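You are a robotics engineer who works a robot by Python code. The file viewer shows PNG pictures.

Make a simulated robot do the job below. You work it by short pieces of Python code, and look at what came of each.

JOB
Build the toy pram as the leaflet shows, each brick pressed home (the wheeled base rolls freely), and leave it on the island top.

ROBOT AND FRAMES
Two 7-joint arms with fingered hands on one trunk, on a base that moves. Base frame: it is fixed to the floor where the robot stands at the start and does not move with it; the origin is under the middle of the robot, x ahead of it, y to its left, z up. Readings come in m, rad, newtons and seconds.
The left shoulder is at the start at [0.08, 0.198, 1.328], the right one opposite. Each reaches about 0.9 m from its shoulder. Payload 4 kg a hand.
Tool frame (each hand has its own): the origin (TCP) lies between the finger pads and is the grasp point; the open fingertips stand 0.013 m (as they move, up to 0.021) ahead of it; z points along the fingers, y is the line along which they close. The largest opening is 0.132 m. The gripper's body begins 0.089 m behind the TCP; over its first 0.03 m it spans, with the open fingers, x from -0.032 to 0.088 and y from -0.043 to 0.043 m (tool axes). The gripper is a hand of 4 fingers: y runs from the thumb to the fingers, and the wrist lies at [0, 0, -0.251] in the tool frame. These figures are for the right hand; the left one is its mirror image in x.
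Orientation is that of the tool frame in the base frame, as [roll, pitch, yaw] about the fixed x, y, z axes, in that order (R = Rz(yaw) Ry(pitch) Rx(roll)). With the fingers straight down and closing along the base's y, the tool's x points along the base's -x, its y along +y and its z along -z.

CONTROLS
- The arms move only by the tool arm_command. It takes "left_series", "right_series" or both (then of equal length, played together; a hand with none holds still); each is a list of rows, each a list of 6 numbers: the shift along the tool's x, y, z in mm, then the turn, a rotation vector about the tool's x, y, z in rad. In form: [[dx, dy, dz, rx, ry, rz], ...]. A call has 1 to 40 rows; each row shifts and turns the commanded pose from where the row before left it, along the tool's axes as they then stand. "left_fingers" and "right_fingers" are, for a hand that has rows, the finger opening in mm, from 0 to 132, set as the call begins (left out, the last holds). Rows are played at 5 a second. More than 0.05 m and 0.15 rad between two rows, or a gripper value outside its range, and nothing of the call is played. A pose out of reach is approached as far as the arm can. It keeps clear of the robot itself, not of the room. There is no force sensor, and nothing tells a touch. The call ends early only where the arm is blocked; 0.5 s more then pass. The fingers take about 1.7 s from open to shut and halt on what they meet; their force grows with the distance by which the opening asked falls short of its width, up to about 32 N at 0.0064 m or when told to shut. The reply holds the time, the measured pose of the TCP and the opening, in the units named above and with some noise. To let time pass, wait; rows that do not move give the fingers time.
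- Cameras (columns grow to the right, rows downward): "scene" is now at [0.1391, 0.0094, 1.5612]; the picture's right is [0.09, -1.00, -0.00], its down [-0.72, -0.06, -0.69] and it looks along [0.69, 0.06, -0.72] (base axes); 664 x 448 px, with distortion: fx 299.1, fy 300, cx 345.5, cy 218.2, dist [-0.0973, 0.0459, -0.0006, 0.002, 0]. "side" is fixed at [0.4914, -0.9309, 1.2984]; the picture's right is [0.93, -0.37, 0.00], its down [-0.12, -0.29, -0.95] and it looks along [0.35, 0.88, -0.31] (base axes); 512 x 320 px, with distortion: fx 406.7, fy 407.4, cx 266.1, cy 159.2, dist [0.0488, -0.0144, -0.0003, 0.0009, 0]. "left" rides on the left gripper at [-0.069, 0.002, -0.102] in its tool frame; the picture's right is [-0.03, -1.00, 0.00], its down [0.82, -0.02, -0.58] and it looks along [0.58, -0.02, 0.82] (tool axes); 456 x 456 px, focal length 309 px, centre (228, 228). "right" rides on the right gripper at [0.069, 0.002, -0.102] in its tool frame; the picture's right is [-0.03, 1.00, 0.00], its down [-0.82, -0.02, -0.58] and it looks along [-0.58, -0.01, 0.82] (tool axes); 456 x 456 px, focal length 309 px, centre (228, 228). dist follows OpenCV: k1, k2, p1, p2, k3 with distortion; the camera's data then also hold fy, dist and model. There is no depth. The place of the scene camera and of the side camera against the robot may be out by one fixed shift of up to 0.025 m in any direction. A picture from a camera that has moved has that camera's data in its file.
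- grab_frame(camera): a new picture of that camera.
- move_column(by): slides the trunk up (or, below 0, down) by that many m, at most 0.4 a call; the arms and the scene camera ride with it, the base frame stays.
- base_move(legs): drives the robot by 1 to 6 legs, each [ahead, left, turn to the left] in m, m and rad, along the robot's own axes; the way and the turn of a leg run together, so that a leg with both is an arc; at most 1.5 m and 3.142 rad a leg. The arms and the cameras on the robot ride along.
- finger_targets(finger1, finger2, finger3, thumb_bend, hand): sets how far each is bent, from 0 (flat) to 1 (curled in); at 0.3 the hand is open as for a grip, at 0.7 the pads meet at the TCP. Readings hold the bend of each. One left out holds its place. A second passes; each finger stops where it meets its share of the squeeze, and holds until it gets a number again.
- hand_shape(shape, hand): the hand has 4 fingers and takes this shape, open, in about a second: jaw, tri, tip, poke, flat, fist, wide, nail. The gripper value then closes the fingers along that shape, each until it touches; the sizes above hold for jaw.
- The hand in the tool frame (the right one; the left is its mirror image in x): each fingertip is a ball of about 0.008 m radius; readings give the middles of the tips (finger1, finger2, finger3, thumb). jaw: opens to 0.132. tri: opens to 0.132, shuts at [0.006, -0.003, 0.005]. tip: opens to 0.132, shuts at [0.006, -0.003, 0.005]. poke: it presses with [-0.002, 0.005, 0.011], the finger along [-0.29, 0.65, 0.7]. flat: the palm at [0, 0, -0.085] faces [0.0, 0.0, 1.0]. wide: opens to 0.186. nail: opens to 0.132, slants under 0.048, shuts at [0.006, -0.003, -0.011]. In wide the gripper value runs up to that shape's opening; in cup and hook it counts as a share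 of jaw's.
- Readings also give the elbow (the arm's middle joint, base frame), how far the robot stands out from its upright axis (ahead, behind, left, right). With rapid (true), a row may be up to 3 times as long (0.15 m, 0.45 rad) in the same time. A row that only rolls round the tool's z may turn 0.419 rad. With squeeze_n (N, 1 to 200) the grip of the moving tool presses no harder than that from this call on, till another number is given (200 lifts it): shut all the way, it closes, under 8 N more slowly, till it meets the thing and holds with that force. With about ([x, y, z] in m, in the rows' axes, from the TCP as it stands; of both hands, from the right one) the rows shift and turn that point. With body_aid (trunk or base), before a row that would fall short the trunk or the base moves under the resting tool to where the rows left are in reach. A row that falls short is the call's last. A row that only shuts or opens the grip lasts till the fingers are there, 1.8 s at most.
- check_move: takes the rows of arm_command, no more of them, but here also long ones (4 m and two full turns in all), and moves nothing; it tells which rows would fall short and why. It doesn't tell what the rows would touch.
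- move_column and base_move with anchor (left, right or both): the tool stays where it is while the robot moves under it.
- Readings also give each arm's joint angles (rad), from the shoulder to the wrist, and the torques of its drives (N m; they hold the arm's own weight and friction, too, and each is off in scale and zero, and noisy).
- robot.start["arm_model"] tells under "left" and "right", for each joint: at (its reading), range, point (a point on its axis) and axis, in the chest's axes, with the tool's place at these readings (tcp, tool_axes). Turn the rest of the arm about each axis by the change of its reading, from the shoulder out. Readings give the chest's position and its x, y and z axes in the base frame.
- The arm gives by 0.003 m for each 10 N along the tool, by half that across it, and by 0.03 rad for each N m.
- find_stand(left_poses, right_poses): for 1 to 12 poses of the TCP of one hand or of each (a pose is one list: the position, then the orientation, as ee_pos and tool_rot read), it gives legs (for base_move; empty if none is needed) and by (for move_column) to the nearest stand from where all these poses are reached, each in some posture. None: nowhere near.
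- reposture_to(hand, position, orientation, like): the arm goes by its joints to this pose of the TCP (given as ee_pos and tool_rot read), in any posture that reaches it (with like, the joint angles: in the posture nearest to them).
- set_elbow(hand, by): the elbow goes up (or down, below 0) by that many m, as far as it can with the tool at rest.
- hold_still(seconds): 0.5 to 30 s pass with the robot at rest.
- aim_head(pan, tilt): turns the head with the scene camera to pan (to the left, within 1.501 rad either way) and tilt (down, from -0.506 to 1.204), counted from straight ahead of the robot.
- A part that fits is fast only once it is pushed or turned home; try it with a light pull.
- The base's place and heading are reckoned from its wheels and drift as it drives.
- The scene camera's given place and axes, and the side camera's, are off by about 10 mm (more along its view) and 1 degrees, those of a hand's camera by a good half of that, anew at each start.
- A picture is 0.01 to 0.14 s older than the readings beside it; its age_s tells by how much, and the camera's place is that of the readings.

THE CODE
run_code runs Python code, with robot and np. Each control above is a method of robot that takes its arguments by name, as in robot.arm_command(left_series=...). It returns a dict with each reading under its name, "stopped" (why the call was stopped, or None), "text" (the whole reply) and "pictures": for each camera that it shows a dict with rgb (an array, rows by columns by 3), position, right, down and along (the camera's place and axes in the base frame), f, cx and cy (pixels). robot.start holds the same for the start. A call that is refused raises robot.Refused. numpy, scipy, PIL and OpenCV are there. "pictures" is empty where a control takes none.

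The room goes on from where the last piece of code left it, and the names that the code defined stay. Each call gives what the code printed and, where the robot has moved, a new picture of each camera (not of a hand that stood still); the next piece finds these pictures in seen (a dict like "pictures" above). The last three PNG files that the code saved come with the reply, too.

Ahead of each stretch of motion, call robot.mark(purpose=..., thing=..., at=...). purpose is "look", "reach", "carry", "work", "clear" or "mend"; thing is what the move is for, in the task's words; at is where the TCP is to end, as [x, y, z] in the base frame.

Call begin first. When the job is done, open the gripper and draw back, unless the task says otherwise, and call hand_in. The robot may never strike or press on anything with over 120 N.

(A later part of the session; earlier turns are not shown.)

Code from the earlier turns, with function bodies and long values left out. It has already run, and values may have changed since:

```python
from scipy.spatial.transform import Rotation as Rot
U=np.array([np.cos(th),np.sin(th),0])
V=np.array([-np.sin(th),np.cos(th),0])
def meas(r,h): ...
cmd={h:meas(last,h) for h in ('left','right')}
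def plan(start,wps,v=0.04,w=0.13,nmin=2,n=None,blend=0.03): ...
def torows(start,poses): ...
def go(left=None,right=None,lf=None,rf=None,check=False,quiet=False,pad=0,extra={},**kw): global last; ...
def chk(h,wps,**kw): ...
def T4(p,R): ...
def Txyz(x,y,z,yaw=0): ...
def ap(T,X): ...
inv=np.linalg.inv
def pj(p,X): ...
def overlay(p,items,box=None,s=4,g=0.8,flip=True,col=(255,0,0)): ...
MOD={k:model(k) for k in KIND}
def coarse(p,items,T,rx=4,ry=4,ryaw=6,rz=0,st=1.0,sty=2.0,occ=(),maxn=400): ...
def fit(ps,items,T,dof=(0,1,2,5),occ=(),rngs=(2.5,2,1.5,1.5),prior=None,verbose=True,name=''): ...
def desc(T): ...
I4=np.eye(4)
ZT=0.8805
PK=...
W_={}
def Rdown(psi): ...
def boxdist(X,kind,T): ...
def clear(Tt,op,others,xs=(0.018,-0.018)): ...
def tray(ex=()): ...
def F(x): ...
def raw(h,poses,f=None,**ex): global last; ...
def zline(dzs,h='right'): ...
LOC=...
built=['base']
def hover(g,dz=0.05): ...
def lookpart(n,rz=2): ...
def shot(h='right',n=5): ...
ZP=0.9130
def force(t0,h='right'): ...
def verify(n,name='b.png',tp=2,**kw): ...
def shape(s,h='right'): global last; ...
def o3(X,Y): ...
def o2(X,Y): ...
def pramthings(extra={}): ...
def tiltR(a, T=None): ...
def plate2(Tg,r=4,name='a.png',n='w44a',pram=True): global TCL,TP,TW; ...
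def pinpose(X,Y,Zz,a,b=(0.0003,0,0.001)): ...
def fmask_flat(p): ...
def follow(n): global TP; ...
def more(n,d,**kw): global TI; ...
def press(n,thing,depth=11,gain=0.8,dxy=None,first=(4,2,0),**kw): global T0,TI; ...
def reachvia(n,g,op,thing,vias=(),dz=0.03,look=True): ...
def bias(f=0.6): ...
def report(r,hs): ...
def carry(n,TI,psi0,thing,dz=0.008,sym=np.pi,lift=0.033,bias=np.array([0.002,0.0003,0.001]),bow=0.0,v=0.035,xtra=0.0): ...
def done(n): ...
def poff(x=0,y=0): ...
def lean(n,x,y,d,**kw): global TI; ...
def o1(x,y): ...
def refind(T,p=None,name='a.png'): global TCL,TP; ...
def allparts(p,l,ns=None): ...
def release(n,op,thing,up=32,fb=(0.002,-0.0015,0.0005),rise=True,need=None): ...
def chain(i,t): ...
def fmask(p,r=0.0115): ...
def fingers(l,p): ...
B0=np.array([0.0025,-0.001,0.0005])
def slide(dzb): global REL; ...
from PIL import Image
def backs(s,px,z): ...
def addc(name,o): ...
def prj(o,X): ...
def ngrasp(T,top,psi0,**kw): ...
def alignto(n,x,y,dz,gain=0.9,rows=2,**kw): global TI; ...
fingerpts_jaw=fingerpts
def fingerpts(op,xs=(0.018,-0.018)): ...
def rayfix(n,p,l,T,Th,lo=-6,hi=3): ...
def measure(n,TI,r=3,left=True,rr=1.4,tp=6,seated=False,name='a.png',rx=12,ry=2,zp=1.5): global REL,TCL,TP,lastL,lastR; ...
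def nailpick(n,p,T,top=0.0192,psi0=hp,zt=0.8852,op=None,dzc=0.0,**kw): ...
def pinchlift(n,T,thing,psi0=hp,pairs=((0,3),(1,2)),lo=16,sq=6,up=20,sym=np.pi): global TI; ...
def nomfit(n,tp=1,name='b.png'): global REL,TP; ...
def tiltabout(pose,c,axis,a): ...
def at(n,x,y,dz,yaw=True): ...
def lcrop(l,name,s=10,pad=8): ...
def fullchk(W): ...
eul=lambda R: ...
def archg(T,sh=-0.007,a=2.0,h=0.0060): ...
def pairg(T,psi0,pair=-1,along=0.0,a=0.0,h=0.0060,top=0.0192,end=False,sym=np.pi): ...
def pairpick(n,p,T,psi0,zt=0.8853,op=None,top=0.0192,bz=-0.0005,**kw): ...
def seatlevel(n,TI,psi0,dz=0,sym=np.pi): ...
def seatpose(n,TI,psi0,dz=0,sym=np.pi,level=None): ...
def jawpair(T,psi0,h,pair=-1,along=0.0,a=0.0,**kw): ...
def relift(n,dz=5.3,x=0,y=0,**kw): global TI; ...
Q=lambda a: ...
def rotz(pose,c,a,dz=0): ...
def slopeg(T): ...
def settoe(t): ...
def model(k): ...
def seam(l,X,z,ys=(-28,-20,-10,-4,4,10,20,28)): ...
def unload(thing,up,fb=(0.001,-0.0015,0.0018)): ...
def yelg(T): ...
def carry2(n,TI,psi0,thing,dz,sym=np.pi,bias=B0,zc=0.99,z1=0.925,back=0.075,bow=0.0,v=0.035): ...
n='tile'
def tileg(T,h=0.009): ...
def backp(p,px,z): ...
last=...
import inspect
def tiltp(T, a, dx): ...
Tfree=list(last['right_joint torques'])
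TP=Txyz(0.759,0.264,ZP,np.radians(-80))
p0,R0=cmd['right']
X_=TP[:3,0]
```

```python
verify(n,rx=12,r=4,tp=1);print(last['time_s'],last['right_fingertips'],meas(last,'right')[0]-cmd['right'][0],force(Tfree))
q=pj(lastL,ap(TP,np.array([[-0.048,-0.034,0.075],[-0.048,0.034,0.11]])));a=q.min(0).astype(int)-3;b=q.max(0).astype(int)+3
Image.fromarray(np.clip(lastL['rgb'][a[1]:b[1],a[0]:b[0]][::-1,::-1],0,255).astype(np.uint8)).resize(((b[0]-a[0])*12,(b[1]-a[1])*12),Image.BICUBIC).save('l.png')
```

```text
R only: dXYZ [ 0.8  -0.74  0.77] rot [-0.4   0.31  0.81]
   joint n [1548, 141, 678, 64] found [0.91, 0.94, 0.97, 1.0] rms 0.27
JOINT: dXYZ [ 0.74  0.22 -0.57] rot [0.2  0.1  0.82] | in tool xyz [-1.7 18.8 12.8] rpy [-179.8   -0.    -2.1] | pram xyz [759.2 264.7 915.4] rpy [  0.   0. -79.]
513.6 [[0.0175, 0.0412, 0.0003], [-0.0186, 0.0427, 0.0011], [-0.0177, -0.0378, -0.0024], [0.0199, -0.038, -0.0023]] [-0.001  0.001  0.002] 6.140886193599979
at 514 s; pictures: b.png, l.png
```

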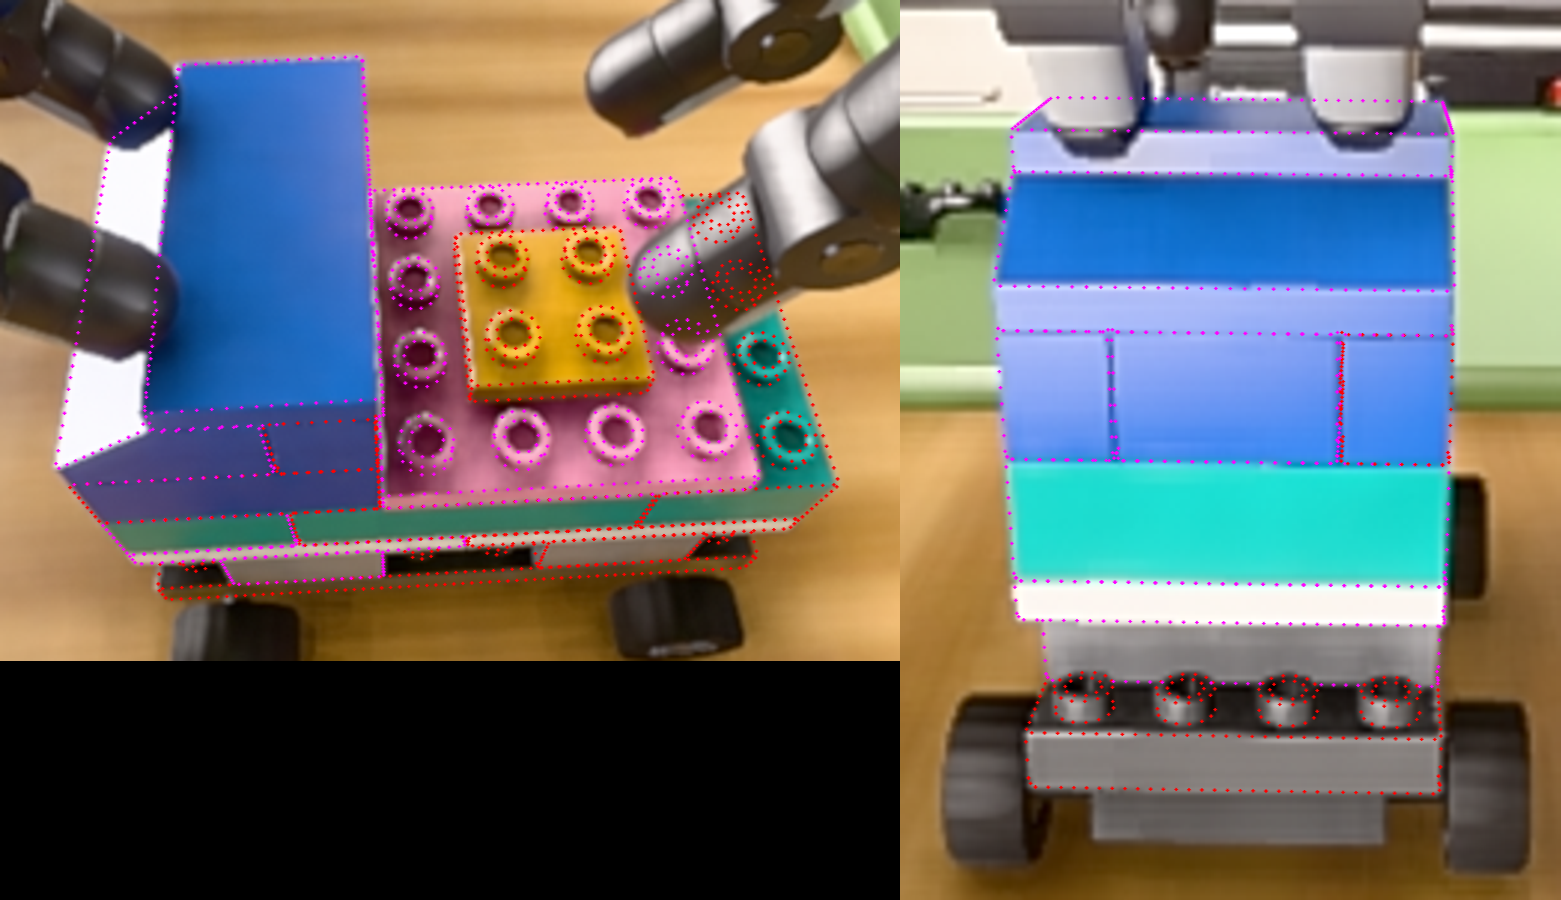

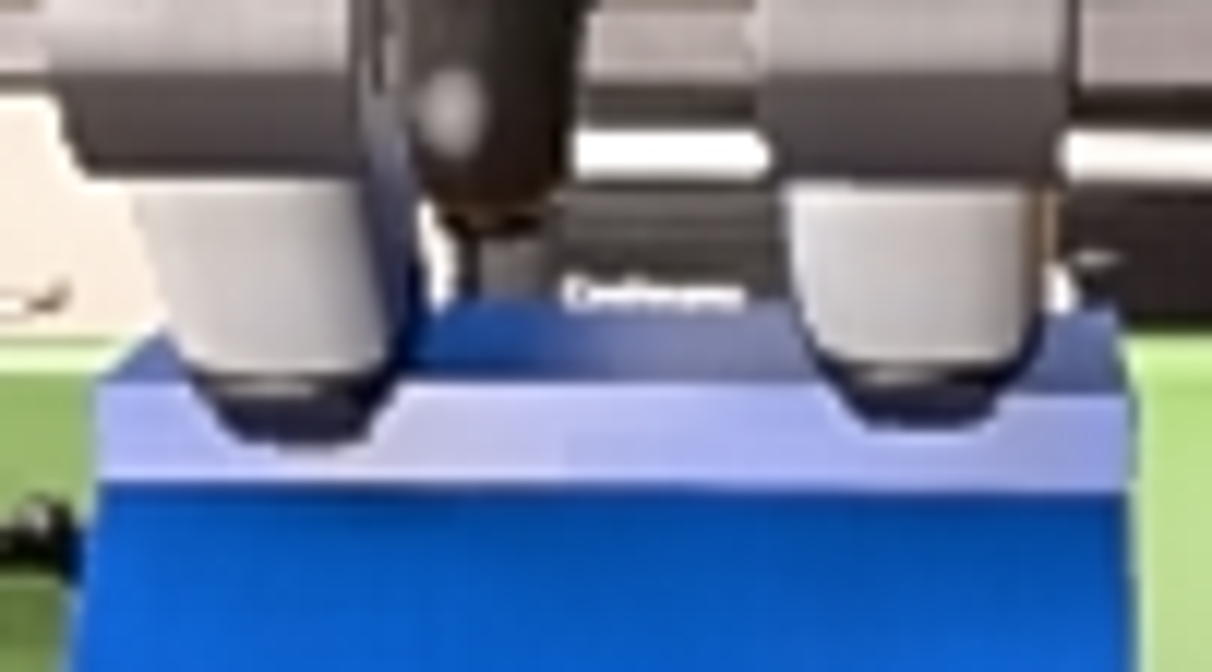

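```python
p0,R0=cmd['right'];X_=TP[:3,0]
robot.mark(purpose='clear',thing='pram',at=F(p0+[0,0,0.012]))
raw('right',[(p0-X_*0.0007+[0,0,0.004],R0),(p0-X_*0.0015+[0,0,0.008],R0),(p0-X_*0.002+[0,0,0.012],R0)]);print('F',force(Tfree),last['right_fingertips'],last['right_bend'])
verify(n,rx=12,r=4,tp=1)
```

```text
t 515.1 stopped None chest z 1.348
right uvz [0.797 0.115 1.019] err mm [-0.3  1.3 -1.9] rot err [-0.005 -0.002 -0.   ] open 0.061 q [-0.862, 0.766, 0.337, 0.88, 2.056, 2.623, 1.374]
   torq [0.93, 13.27, 15.97, 4.9, -0.22, 0.26, -0.11]
F 1.5670264944980536 [[0.0179, 0.0383, -0.0018], [-0.0178, 0.0392, -0.0023], [-0.0177, -0.0378, -0.0024], [0.0186, -0.039, -0.0012]] [0.53, 0.52, 0.53, 0.4]
R only: dXYZ [ 0.35  0.68 -1.39] rot [ 0.45 -0.41 -0.05]
   joint n [1553, 154, 679, 104] found [0.92, 0.92, 0.98, 1.0] rms 0.24
JOINT: dXYZ [ 0.37  0.2  -0.65] rot [ 0.09 -0.22  0.04] | in tool xyz [-1.  17.3 23.7] rpy [179.9  -0.   -1.4] | pram xyz [759.2 264.5 912.5] rpy [  0.    0.  -78.9]
at 515 s; pictures: scene, right, side, b.png
```

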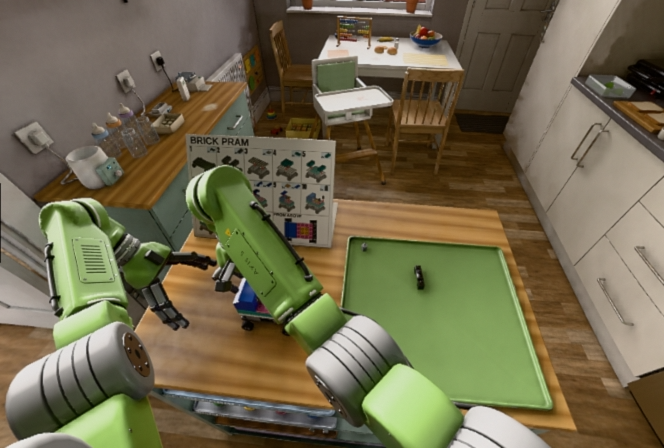

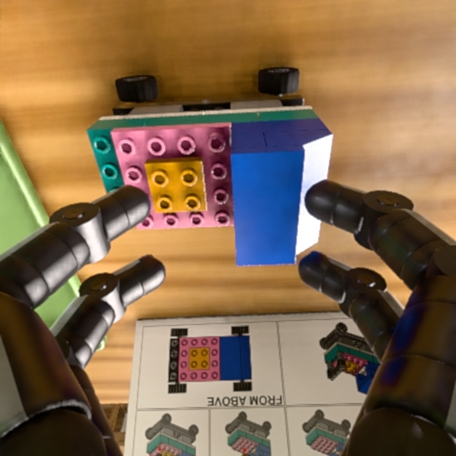

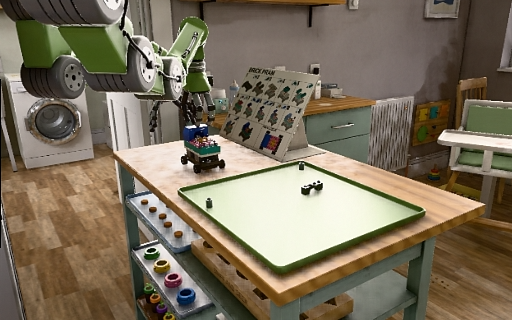

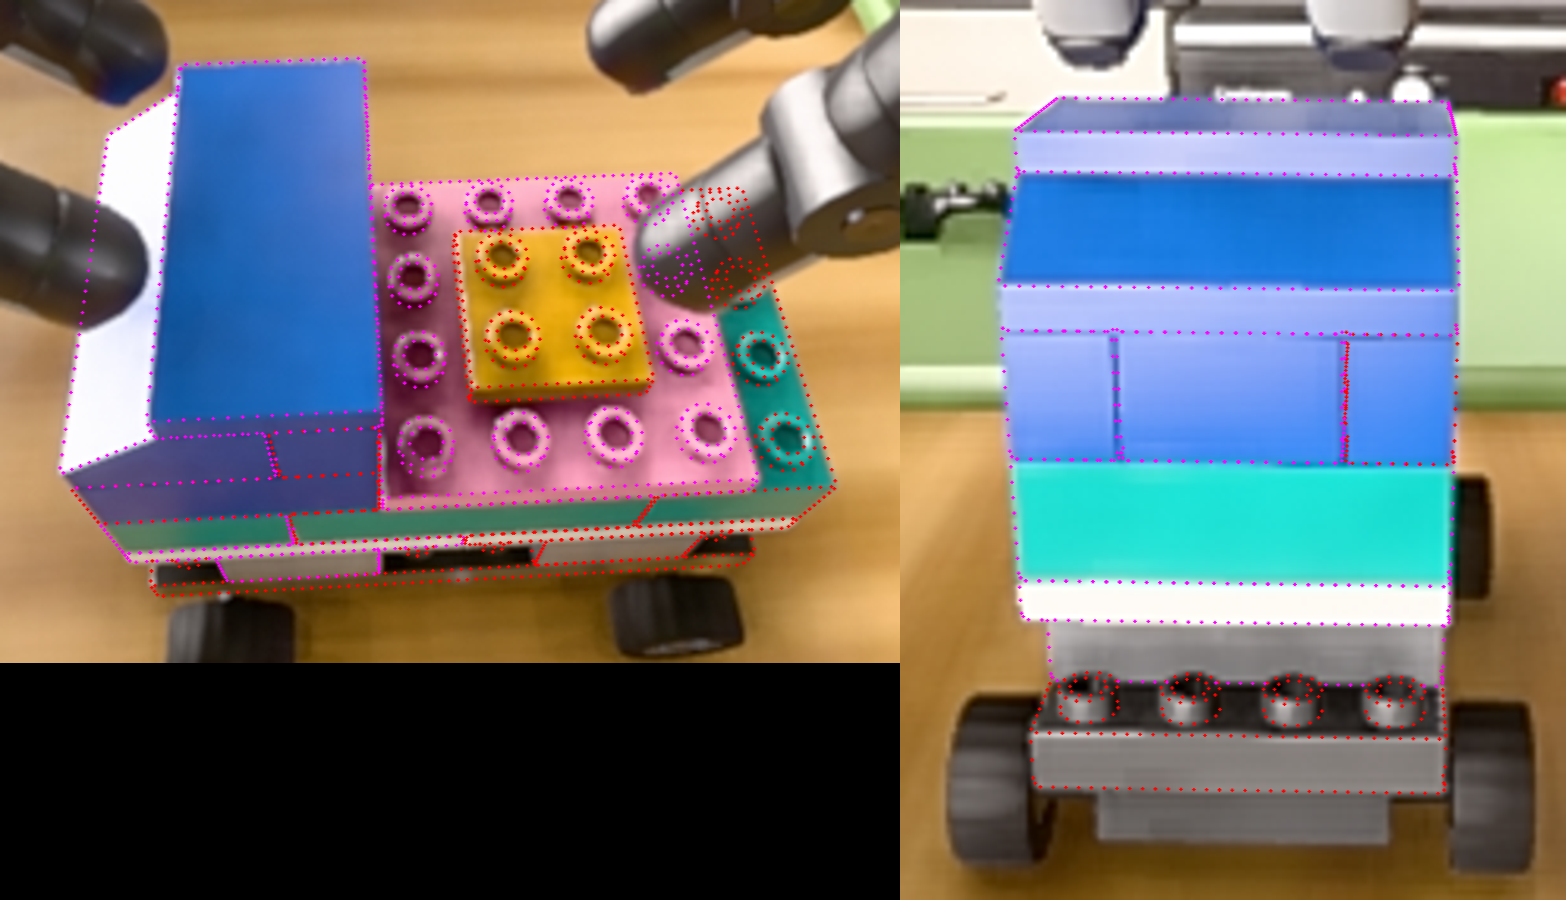

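```python
nomfit(n);done(n);print(built)
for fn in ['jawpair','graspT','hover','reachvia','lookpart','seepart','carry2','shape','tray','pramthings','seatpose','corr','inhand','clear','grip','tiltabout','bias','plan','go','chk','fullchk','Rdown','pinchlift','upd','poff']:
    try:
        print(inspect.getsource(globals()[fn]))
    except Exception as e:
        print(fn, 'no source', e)
```

```text
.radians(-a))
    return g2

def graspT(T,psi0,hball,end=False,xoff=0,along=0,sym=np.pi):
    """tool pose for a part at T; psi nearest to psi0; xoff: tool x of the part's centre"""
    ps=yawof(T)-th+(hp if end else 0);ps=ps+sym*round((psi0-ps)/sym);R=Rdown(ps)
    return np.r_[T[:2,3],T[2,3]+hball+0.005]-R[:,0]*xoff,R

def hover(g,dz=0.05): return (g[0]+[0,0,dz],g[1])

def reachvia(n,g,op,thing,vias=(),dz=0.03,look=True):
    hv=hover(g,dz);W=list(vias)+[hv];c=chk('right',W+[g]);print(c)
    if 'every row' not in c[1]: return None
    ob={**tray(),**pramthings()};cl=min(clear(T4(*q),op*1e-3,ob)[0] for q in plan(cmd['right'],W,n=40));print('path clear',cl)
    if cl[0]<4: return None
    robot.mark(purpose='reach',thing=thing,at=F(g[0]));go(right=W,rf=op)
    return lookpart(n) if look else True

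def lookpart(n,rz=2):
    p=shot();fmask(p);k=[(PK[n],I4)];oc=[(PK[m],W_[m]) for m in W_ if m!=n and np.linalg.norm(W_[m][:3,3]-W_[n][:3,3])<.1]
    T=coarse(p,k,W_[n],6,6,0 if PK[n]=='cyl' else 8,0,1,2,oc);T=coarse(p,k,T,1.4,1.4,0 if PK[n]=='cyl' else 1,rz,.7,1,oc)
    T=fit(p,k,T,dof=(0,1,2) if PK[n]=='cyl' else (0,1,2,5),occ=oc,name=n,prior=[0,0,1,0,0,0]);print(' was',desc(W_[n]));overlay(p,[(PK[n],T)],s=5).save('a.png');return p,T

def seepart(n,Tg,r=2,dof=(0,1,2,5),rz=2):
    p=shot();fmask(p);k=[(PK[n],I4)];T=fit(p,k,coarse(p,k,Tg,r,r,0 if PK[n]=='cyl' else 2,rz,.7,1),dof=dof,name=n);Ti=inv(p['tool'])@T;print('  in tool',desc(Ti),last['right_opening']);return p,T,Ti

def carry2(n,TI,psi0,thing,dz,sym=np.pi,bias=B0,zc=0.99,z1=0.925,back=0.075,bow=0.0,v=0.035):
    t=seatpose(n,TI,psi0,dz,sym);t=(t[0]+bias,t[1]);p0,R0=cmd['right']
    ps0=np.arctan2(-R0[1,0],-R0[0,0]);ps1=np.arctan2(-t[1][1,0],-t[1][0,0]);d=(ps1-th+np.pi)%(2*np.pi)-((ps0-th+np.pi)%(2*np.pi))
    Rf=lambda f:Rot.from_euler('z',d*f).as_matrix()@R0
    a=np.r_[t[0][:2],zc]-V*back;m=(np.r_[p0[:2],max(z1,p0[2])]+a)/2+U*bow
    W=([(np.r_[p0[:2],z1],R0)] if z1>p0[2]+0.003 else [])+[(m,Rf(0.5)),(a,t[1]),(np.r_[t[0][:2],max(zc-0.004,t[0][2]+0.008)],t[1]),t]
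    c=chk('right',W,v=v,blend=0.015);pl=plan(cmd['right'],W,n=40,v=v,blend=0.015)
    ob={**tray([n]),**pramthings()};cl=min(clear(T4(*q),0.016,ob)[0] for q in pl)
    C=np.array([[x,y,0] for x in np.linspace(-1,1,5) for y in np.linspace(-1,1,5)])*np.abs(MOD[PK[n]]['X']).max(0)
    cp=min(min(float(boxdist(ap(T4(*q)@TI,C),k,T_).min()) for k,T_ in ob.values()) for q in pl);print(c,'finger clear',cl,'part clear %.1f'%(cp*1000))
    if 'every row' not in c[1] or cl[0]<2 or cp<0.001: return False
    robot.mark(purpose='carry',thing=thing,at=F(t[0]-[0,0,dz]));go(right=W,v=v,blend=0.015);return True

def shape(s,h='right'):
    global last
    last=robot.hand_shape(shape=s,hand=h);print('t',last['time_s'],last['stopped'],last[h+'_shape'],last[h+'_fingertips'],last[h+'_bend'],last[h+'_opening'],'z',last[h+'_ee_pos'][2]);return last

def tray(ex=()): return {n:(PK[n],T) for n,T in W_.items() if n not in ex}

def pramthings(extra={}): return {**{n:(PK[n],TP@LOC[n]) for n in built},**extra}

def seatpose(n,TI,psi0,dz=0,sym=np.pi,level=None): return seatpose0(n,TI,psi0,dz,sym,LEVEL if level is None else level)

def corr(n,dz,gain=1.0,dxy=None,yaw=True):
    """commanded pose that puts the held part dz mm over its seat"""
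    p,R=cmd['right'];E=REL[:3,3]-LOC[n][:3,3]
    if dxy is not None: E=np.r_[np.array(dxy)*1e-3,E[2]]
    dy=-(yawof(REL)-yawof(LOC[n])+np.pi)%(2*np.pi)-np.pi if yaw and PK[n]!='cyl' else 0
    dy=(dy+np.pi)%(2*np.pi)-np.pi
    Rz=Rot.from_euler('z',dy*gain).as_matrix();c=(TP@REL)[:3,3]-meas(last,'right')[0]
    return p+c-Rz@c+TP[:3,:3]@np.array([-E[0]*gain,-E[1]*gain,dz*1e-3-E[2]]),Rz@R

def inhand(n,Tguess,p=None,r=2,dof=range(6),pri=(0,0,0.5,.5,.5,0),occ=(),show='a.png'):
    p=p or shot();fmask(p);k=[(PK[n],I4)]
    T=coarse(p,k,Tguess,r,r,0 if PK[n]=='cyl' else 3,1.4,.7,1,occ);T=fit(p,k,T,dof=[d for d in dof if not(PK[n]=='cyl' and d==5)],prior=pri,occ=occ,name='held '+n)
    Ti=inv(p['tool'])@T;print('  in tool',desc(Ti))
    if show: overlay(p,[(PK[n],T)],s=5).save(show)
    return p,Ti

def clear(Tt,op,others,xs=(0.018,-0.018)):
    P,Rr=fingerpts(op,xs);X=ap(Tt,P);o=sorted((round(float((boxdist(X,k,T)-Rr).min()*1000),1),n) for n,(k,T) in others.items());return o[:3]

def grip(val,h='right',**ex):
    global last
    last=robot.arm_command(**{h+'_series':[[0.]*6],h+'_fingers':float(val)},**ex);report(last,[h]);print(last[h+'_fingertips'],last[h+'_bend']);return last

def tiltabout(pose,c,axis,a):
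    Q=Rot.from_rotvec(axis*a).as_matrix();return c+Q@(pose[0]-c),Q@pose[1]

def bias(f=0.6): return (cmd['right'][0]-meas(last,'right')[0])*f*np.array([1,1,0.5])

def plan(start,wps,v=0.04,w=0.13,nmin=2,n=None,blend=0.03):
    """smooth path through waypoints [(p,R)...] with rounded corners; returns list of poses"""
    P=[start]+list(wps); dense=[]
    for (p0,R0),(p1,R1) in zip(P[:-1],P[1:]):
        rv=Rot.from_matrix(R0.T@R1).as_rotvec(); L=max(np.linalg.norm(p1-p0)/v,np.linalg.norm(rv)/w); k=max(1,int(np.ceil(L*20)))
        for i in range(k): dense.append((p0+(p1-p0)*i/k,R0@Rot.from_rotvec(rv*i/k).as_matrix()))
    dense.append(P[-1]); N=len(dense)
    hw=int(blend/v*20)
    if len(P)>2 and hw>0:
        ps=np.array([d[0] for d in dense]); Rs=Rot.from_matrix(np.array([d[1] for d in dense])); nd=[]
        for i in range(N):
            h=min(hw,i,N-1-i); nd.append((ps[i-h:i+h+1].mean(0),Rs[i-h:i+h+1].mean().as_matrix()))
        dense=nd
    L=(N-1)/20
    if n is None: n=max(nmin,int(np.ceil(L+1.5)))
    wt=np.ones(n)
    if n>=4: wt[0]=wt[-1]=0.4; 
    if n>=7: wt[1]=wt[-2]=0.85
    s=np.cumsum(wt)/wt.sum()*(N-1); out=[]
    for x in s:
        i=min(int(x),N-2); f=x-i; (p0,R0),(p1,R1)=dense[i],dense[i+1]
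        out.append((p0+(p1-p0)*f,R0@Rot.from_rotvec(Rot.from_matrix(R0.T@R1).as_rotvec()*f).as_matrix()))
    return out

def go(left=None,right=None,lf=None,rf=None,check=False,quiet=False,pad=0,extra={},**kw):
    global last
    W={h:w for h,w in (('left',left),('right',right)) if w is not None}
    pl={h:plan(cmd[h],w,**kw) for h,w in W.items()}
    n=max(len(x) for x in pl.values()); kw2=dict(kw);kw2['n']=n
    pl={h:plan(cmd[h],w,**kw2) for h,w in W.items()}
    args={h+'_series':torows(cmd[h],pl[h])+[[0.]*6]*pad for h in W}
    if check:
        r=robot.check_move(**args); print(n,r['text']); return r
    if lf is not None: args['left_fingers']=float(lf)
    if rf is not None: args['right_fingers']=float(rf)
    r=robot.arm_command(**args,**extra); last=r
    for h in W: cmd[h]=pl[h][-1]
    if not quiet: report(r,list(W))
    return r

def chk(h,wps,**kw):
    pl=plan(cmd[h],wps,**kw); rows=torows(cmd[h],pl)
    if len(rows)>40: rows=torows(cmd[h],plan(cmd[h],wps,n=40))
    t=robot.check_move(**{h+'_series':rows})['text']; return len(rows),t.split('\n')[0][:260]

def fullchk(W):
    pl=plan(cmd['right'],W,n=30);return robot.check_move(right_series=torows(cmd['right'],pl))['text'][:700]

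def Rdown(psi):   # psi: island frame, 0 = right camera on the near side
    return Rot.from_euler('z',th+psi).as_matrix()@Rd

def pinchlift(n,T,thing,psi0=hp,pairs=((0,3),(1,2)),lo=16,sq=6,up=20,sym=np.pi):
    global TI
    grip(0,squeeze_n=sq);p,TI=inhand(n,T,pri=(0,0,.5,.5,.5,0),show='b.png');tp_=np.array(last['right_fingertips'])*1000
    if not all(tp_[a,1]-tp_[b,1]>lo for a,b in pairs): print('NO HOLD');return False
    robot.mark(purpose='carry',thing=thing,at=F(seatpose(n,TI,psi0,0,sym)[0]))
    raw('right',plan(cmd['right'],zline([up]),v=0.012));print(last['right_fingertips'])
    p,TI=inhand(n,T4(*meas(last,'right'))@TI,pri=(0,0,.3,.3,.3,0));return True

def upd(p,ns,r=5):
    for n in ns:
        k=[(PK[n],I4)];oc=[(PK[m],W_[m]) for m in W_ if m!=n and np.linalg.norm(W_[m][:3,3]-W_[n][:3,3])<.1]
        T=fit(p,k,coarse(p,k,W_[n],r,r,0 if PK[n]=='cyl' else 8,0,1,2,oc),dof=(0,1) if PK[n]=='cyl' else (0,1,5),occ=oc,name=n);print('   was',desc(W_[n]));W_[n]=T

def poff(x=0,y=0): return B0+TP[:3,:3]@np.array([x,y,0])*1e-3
at 515 s; pictures: b.png
```

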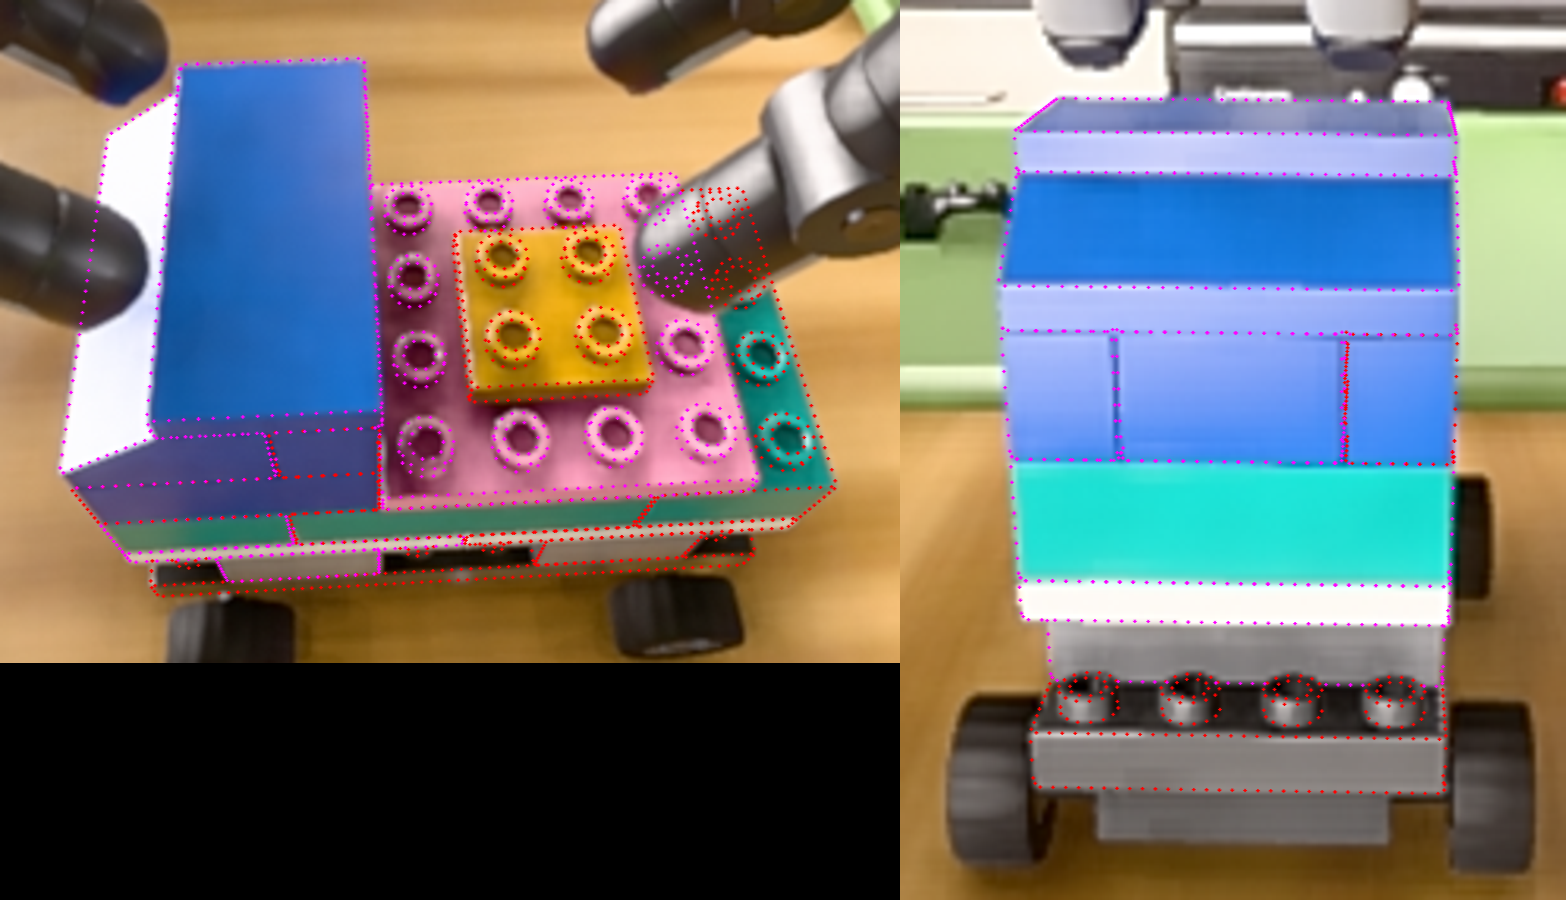

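```python
for k in ('cylA','cylB','karch'): print(k,PK[k],desc(W_[k]),'uv',W_[k][:3,3]@U,W_[k][:3,3]@V,'| seat',desc(LOC[k]))
print(desc(TP),TP[:3,3]@U,TP[:3,3]@V, ZP, ZT)
print(MOD.keys() if isinstance(MOD,dict) else MOD)
print({k:(v if not hasattr(v,'shape') else v.shape) for k,v in model('cyl').items()})
print(last['left_ee_pos'],last['left_tool_rot'],last['trunk travel left (down, up)'],last['chest position'])
```

```text
cylA cyl xyz [1021.8  104.3  884.9] rpy [  0.    0.  -72.7] uv 1.0211434721843538 -0.11054292928669048 | seat xyz [56.  24.  44.8] rpy [0. 0. 0.]
cylB cyl xyz [695.3 -50.2 884.9] rpy [  0.    0.  -77.3] uv 0.6696570214260429 -0.193738280412498 | seat xyz [ 56.  -24.   44.8] rpy [0. 0. 0.]
karch arch xyz [966.8 -60.1 884.9] rpy [ 0.   0.  17.5] uv 0.9331507130789192 -0.25993305133016953 | seat xyz [56.  0. 64.] rpy [ 0.  0. 90.]
xyz [759.2 264.5 912.5] rpy [  0.    0.  -78.9] 0.7976378634057775 0.10077996919109888 0.913 0.8849121819388435
dict_keys(['b24', 'p44', 'p22', 'b13', 'b12', 'arch', 'slope', 'tile', 'cyl', 'base'])
{'X': (86, 3), 'T': (86, 3), 'tag': (86,), 'box': [], 'cyl': [(0, 0, 0, 0.0192, 0.0077), (0.0, 0.0, 0.0192, 0.022899999999999997, 0.00455)], 'h': 0.0192}
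[0.7094, 0.4147, 0.9898] [-3.125, -0.605, -1.389] [-0.755, 0.085] [0.3561, -0.0443, 1.348]
at 515 s; pictures: none, as the robot has not moved
```

```python
print(B0)
def cylg(T,psi,h,a=0,xo=-0.018):
    R=Rdown(psi);c=np.r_[T[:2,3],T[2,3]+h];g=(c+[0,0,0.005]-R[:,0]*xo,R)
    return tiltabout(g,c,R[:,1],np.radians(a))
for a in (0,4,6,8):
    g=cylg(W_['cylA'],np.radians(19),0.0145,a)
    print(a,'wrist dir',g[1][:,2],'near tip z',(ap(T4(*g),np.array([[0.018,0,0.005]]))[0,2]-ZT)*1e3,chk('right',[(cmd['right'][0]+[0,0,0.01]-V*0.05,cmd['right'][1]),hover(g,0.035),g]))
print(last["right joints allow a turn about the tool's z of"])
```

```text
[ 0.003 -0.001  0.001]
0 wrist dir [ 0.  0. -1.] near tip z 14.48781806115651 (11, 'right hand would fall short: row 11 (row 11: the arm is stretched; short by 0.015 m and 0.0 rad; the last pose is in reach with the trunk moved by -0.05 m; with body_aid the robot looks for a place from which the rows are in reach)')
4 wrist dir [-0.06  -0.036 -0.998] near tip z 16.99905111594513 (11, 'right hand would fall short: row 9, 10 (row 9: the arm is stretched; short by 0.008 m and 0.017 rad; the last pose is in reach with the trunk moved by -0.1 m; with body_aid the robot looks for a place from which the rows are in reach)')
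6 wrist dir [-0.09  -0.054 -0.995] near tip z 18.250842738792073 (11, 'right hand would fall short: row 9, 10 (row 9: the arm is stretched; short by 0.02 m and 0.017 rad; no clear posture reaches the last pose from here; it does with the base 0.1 m ahead and 0.0 to the left; it does with the tool turned by [0.262, -0.454, 0.0] ra')
8 wrist dir [-0.119 -0.072 -0.99 ] near tip z 19.49804969571889 (11, 'right hand would fall short: row 9, 10 (row 9: the arm is stretched; short by 0.034 m and 0.052 rad; no clear posture reaches the last pose from here; it does with the base 0.1 m ahead and 0.0 to the left; it does with the tool turned by [0.262, -0.454, 0.0] r')
[1.745, -4.712]
at 515 s; pictures: scene, side
```

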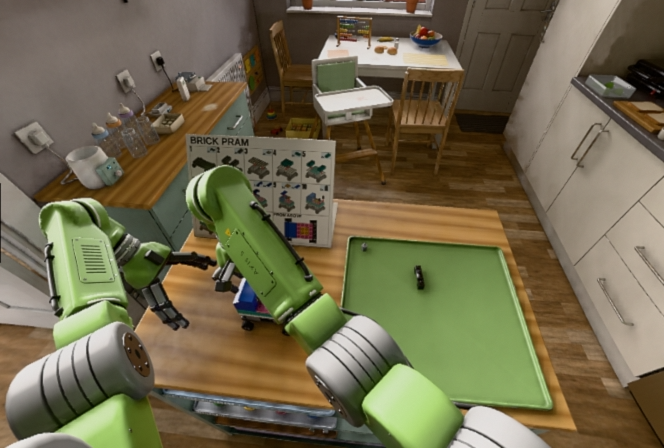

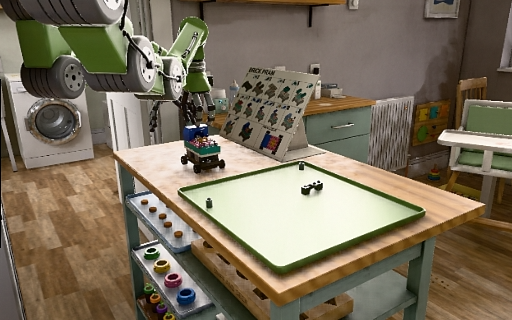

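```python
def segchk(W,n=36):
    pl=plan(cmd['right'],W,n=n);rows=torows(cmd['right'],pl);return robot.check_move(right_series=rows)['text'].split('\n')[0][:300]
v0=(cmd['right'][0]+[0,0,0.005]-V*0.05,cmd['right'][1])
for a in (-3,-5,-7):
    g=cylg(W_['cylA'],np.radians(19),0.0145,a)
    print(a,'near tip z %.1f'%((ap(T4(*g),np.array([[0.018,0,0.005]]))[0,2]-ZT)*1e3),segchk([v0,hover(g,0.035),g]))
gA=cylg(W_['cylA'],np.radians(19),0.0145,-5)
Tn=TP@Txyz(0.056,-0.024,0.0448);Tf=TP@Txyz(0.056,0.024,0.0448)
P,Rr=fingerpts_jaw(0.016);print(np.round(P[:len(P)//4]*1000,1),Rr[:len(P)//4])
def clj(g,op,ob):
    P,Rr=fingerpts_jaw(op);X=ap(T4(*g),P);return sorted((round(float((boxdist(X,k,T)-Rr).min()*1000),1),n) for n,(k,T) in ob.items())[:3]
for ps in (50,60,70,80,90):
    s=cylg(Tn,np.radians(ps),0.0145,-5);print('near',ps,clj(s,0.016,pramthings()),clj(s,0.028,pramthings()))
for ps in (100,110,120,130):
    s=cylg(Tf,np.radians(ps),0.0145,0);ob=pramthings({'c':('cyl',Tn)});print('far',ps,clj(s,0.016,ob),clj(s,0.028,ob))
sn=cylg(Tn,np.radians(70),0.0145,-5);sf=cylg(Tf,np.radians(118),0.0145,0)
for ps in (135,150,165):
    gB=cylg(W_['cylB'],np.radians(ps),0.0145,0)
    print(ps,segchk([hover(sn,0.03),hover(gB,0.035),gB]));print('   ',segchk([hover(gB,0.035),hover(sf,0.03),sf]))
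print(segchk([hover(gA,0.03),hover(sn,0.03),sn]))
```

```text
-3 near tip z 12.6 every row is in reach
-5 near tip z 11.4 every row is in reach
-7 near tip z 10.1 every row is in reach
[[ 18.   16.    5. ]
 [ 18.   20.3   2.5]
 [ 18.   24.7  -0. ]
 [ 18.   29.9  -3. ]
 [ 18.   35.1  -6. ]
 [ 18.   37.1 -18. ]] [0.008 0.009 0.009 0.009 0.009 0.01 ]
near 50 [(0.9, 'pink'), (4.1, 'tealC'), (12.3, 'tealB')] [(3.9, 'pink'), (6.0, 'tealC'), (11.6, 'tealB')]
near 60 [(1.8, 'pink'), (3.0, 'tealC'), (14.3, 'tealB')] [(4.4, 'tealC'), (5.5, 'pink'), (14.4, 'tealB')]
near 70 [(2.5, 'tealC'), (2.8, 'pink'), (16.5, 'tealB')] [(3.2, 'tealC'), (6.9, 'pink'), (17.3, 'tealB')]
near 80 [(2.5, 'tealC'), (4.2, 'pink'), (18.3, 'yel')] [(2.7, 'tealC'), (5.7, 'pink'), (19.2, 'yel')]
near 90 [(2.5, 'tealC'), (2.9, 'pink'), (15.5, 'yel')] [(2.6, 'tealC'), (2.8, 'pink'), (15.4, 'yel')]
far 100 [(0.3, 'c'), (2.5, 'tealC'), (3.9, 'pink')] [(-1.7, 'c'), (2.8, 'tealC'), (6.3, 'pink')]
far 110 [(2.6, 'pink'), (2.6, 'tealC'), (4.2, 'c')] [(3.0, 'c'), (3.4, 'tealC'), (6.6, 'pink')]
far 120 [(1.6, 'pink'), (3.2, 'tealC'), (9.4, 'c')] [(4.6, 'tealC'), (5.3, 'pink'), (9.0, 'c')]
far 130 [(0.8, 'pink'), (4.4, 'tealC'), (11.9, 'tealD')] [(3.5, 'pink'), (6.3, 'tealC'), (11.1, 'tealD')]
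135 every row is in reach
    every row is in reach
150 every row is in reach
    every row is in reach
165 every row is in reach
    every row is in reach
every row is in reach
at 515 s; pictures: scene, side
```

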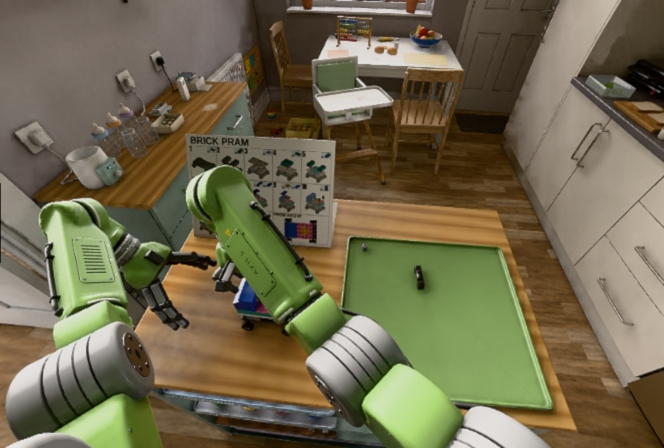

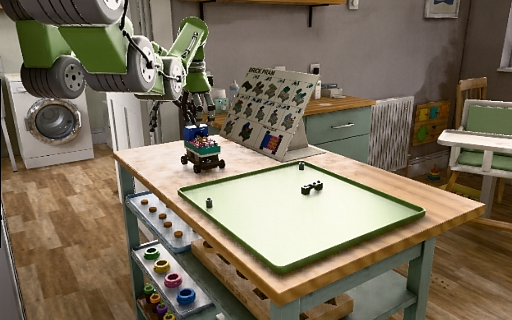

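```python
n='cylA';PSI=np.radians(19);LEAN=-4.5
g=cylg(W_[n],PSI,0.0148,LEAN)
robot.mark(purpose='reach',thing='black round brick (far one)',at=F(g[0]))
shape('jaw')
p0,R0=cmd['right'];v0=(p0+[0,0,0.006]-V*0.07+U*0.02,R0)
hv=hover(g,0.028);W=[v0,hv]
ob={**tray(),**pramthings()};print(min(clear(T4(*q),o,ob)[0] for q,o in zip(plan(cmd['right'],W,n=40),np.maximum(np.linspace(0.132,-0.02,40),0.03))))
pl=plan(cmd['right'],W,n=11);print([(round(q[0]@V,3),round(q[0][2],3)) for q in pl])
for o in (0.132,0.1,0.06,0.03): print(o,[clear(T4(*q),o,ob)[0][0] for q in pl])
```

```text
t 516.0 None jaw [[0.0179, 0.0733, 0.0057], [-0.0179, 0.0728, 0.0058], [-0.0183, -0.0722, 0.0047], [0.0192, -0.0714, 0.0061]] [0.31, 0.31, 0.3, 0.34] 0.1227 z 1.0186
(8.4, 'tile')
[(np.float64(0.1), np.float64(1.022)), (np.float64(0.072), np.float64(1.024)), (np.float64(0.042), np.float64(1.022)), (np.float64(0.018), np.float64(1.012)), (np.float64(-0.003), np.float64(0.999)), (np.float64(-0.025), np.float64(0.986)), (np.float64(-0.046), np.float64(0.973)), (np.float64(-0.068), np.float64(0.96)), (np.float64(-0.09), np.float64(0.947)), (np.float64(-0.108), np.float64(0.936)), (np.float64(-0.117), np.float64(0.931))]
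0.132 [14.8, 8.9, 6.8, 16.3, 27.0, 36.8, 57.2, 56.3, 47.0, 54.3, 62.1]
0.1 [9.1, 8.9, 14.1, 28.8, 27.9, 41.4, 63.0, 54.4, 37.8, 40.8, 47.3]
0.06 [6.5, 10.1, 27.6, 30.8, 33.3, 48.4, 69.0, 57.2, 32.1, 25.9, 30.1]
0.03 [6.5, 17.6, 33.7, 33.8, 38.3, 52.2, 75.5, 62.7, 33.0, 18.3, 18.8]
at 516 s; pictures: scene, right, side
```

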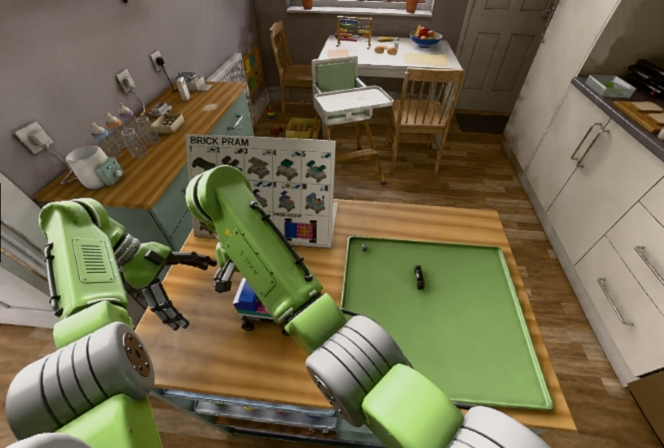

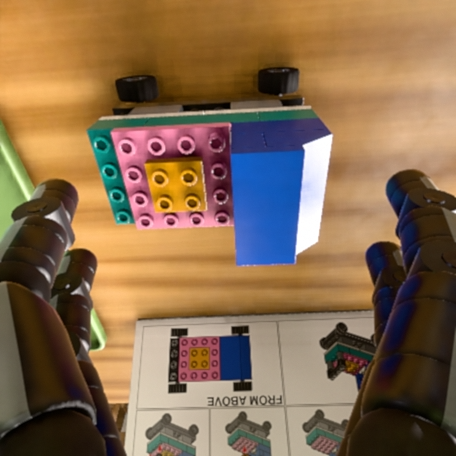

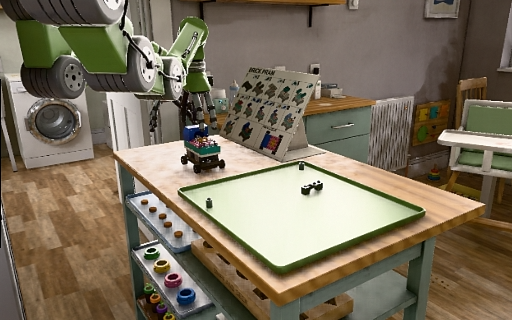

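```python
p0,R0=cmd['right'];v0=(p0+[0,0,0.018]-V*0.03+U*0.005,R0);v1=(p0+[0,0,0.012]-V*0.09+U*0.05,Rot.from_euler('z',0.08).as_matrix()@R0)
W=[v0,v1,hv];print(chk('right',W+[g],blend=0.02))
go(right=W,rf=30,extra={'squeeze_n':20},blend=0.02)
p,T=lookpart(n)
```

```text
(11, 'every row is in reach')
t 518.8 stopped None chest z 1.3513
right uvz [ 1.006 -0.116  0.931] err mm [ 1.6  1.1 -0.4] rot err [-0.004  0.     0.002] open 0.0293 q [-0.346, 0.939, 0.073, 0.642, 2.517, 1.92, 0.949]
cylA xyz [1019.9  102.6  887.6] rpy [  0.    0.  -72.7] n 76 rms 0.52 found 0.99
 was xyz [1021.8  104.3  884.9] rpy [  0.    0.  -72.7]
at 519 s; pictures: scene, right, side, a.png
```

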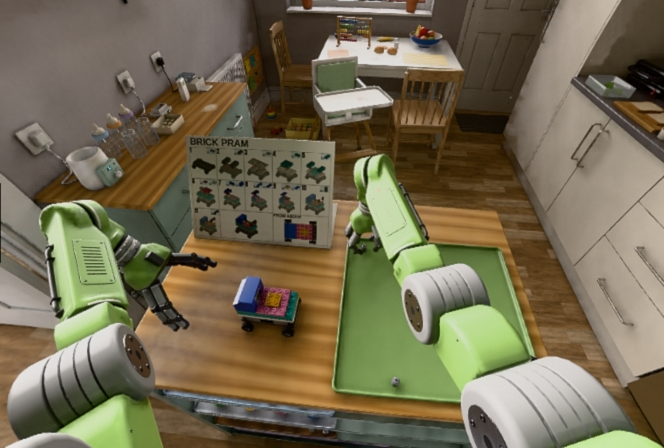

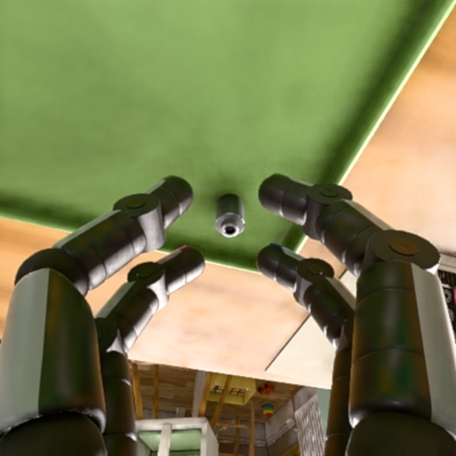

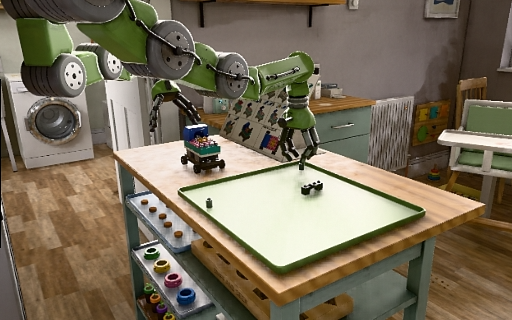

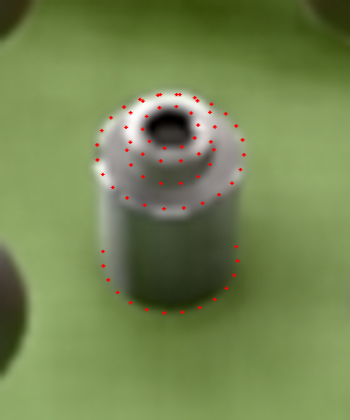

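```python
k=[('cyl',I4)];T=W_[n].copy();T[2,3]=0.8855
T=fit(p,k,coarse(p,k,T,4,4,0,0,.5,1),dof=(0,1),name=n);overlay(p,[('cyl',T)],s=12).save('b.png');W_[n]=T
g=cylg(T,PSI,0.0148,LEAN);b=bias(0.7);print(b)
raw('right',plan(cmd['right'],[(g[0]+b,g[1])],v=0.012))
p=shot();fmask(p);T2=fit(p,k,coarse(p,k,T,2,2,0,0,.5,1),dof=(0,1),name=n);Ti=inv(p['tool'])@T2;print('in tool',desc(Ti),'at grip height',(Ti@[0,0,0.0148,1])[:3]*1e3,last['right_fingertips'])
overlay(p,[('cyl',T2)],s=10).save('a.png')
```

```text
cylA xyz [1021.3  103.5  885.5] rpy [  0.    0.  -72.7] n 70 rms 0.54 found 1.00
[-0.001 -0.001  0.   ]
t 520.8 stopped None chest z 1.3514
right uvz [ 1.    -0.118  0.902] err mm [-1.5 -0.3 -1.6] rot err [-0.006 -0.002 -0.001] open 0.0295 q [-0.346, 0.937, 0.03, 0.627, 2.56, 1.829, 0.995]
   torq [0.58, 14.01, 15.55, 4.96, -0.28, 0.01, -0.07]
cylA xyz [1019.   101.8  885.5] rpy [  0.    0.  -72.7] n 67 rms 0.49 found 1.00
in tool xyz [-17.   -0.6  18.3] rpy [175.6   0.7 -76.3] at grip height [-18.123  -0.676   3.509] [[0.0172, 0.0231, 0.0047], [-0.018, 0.0223, 0.0049], [-0.0184, -0.0222, 0.0051], [0.0197, -0.0237, 0.0045]]
at 521 s; pictures: scene, right, side, b.png, a.png
```

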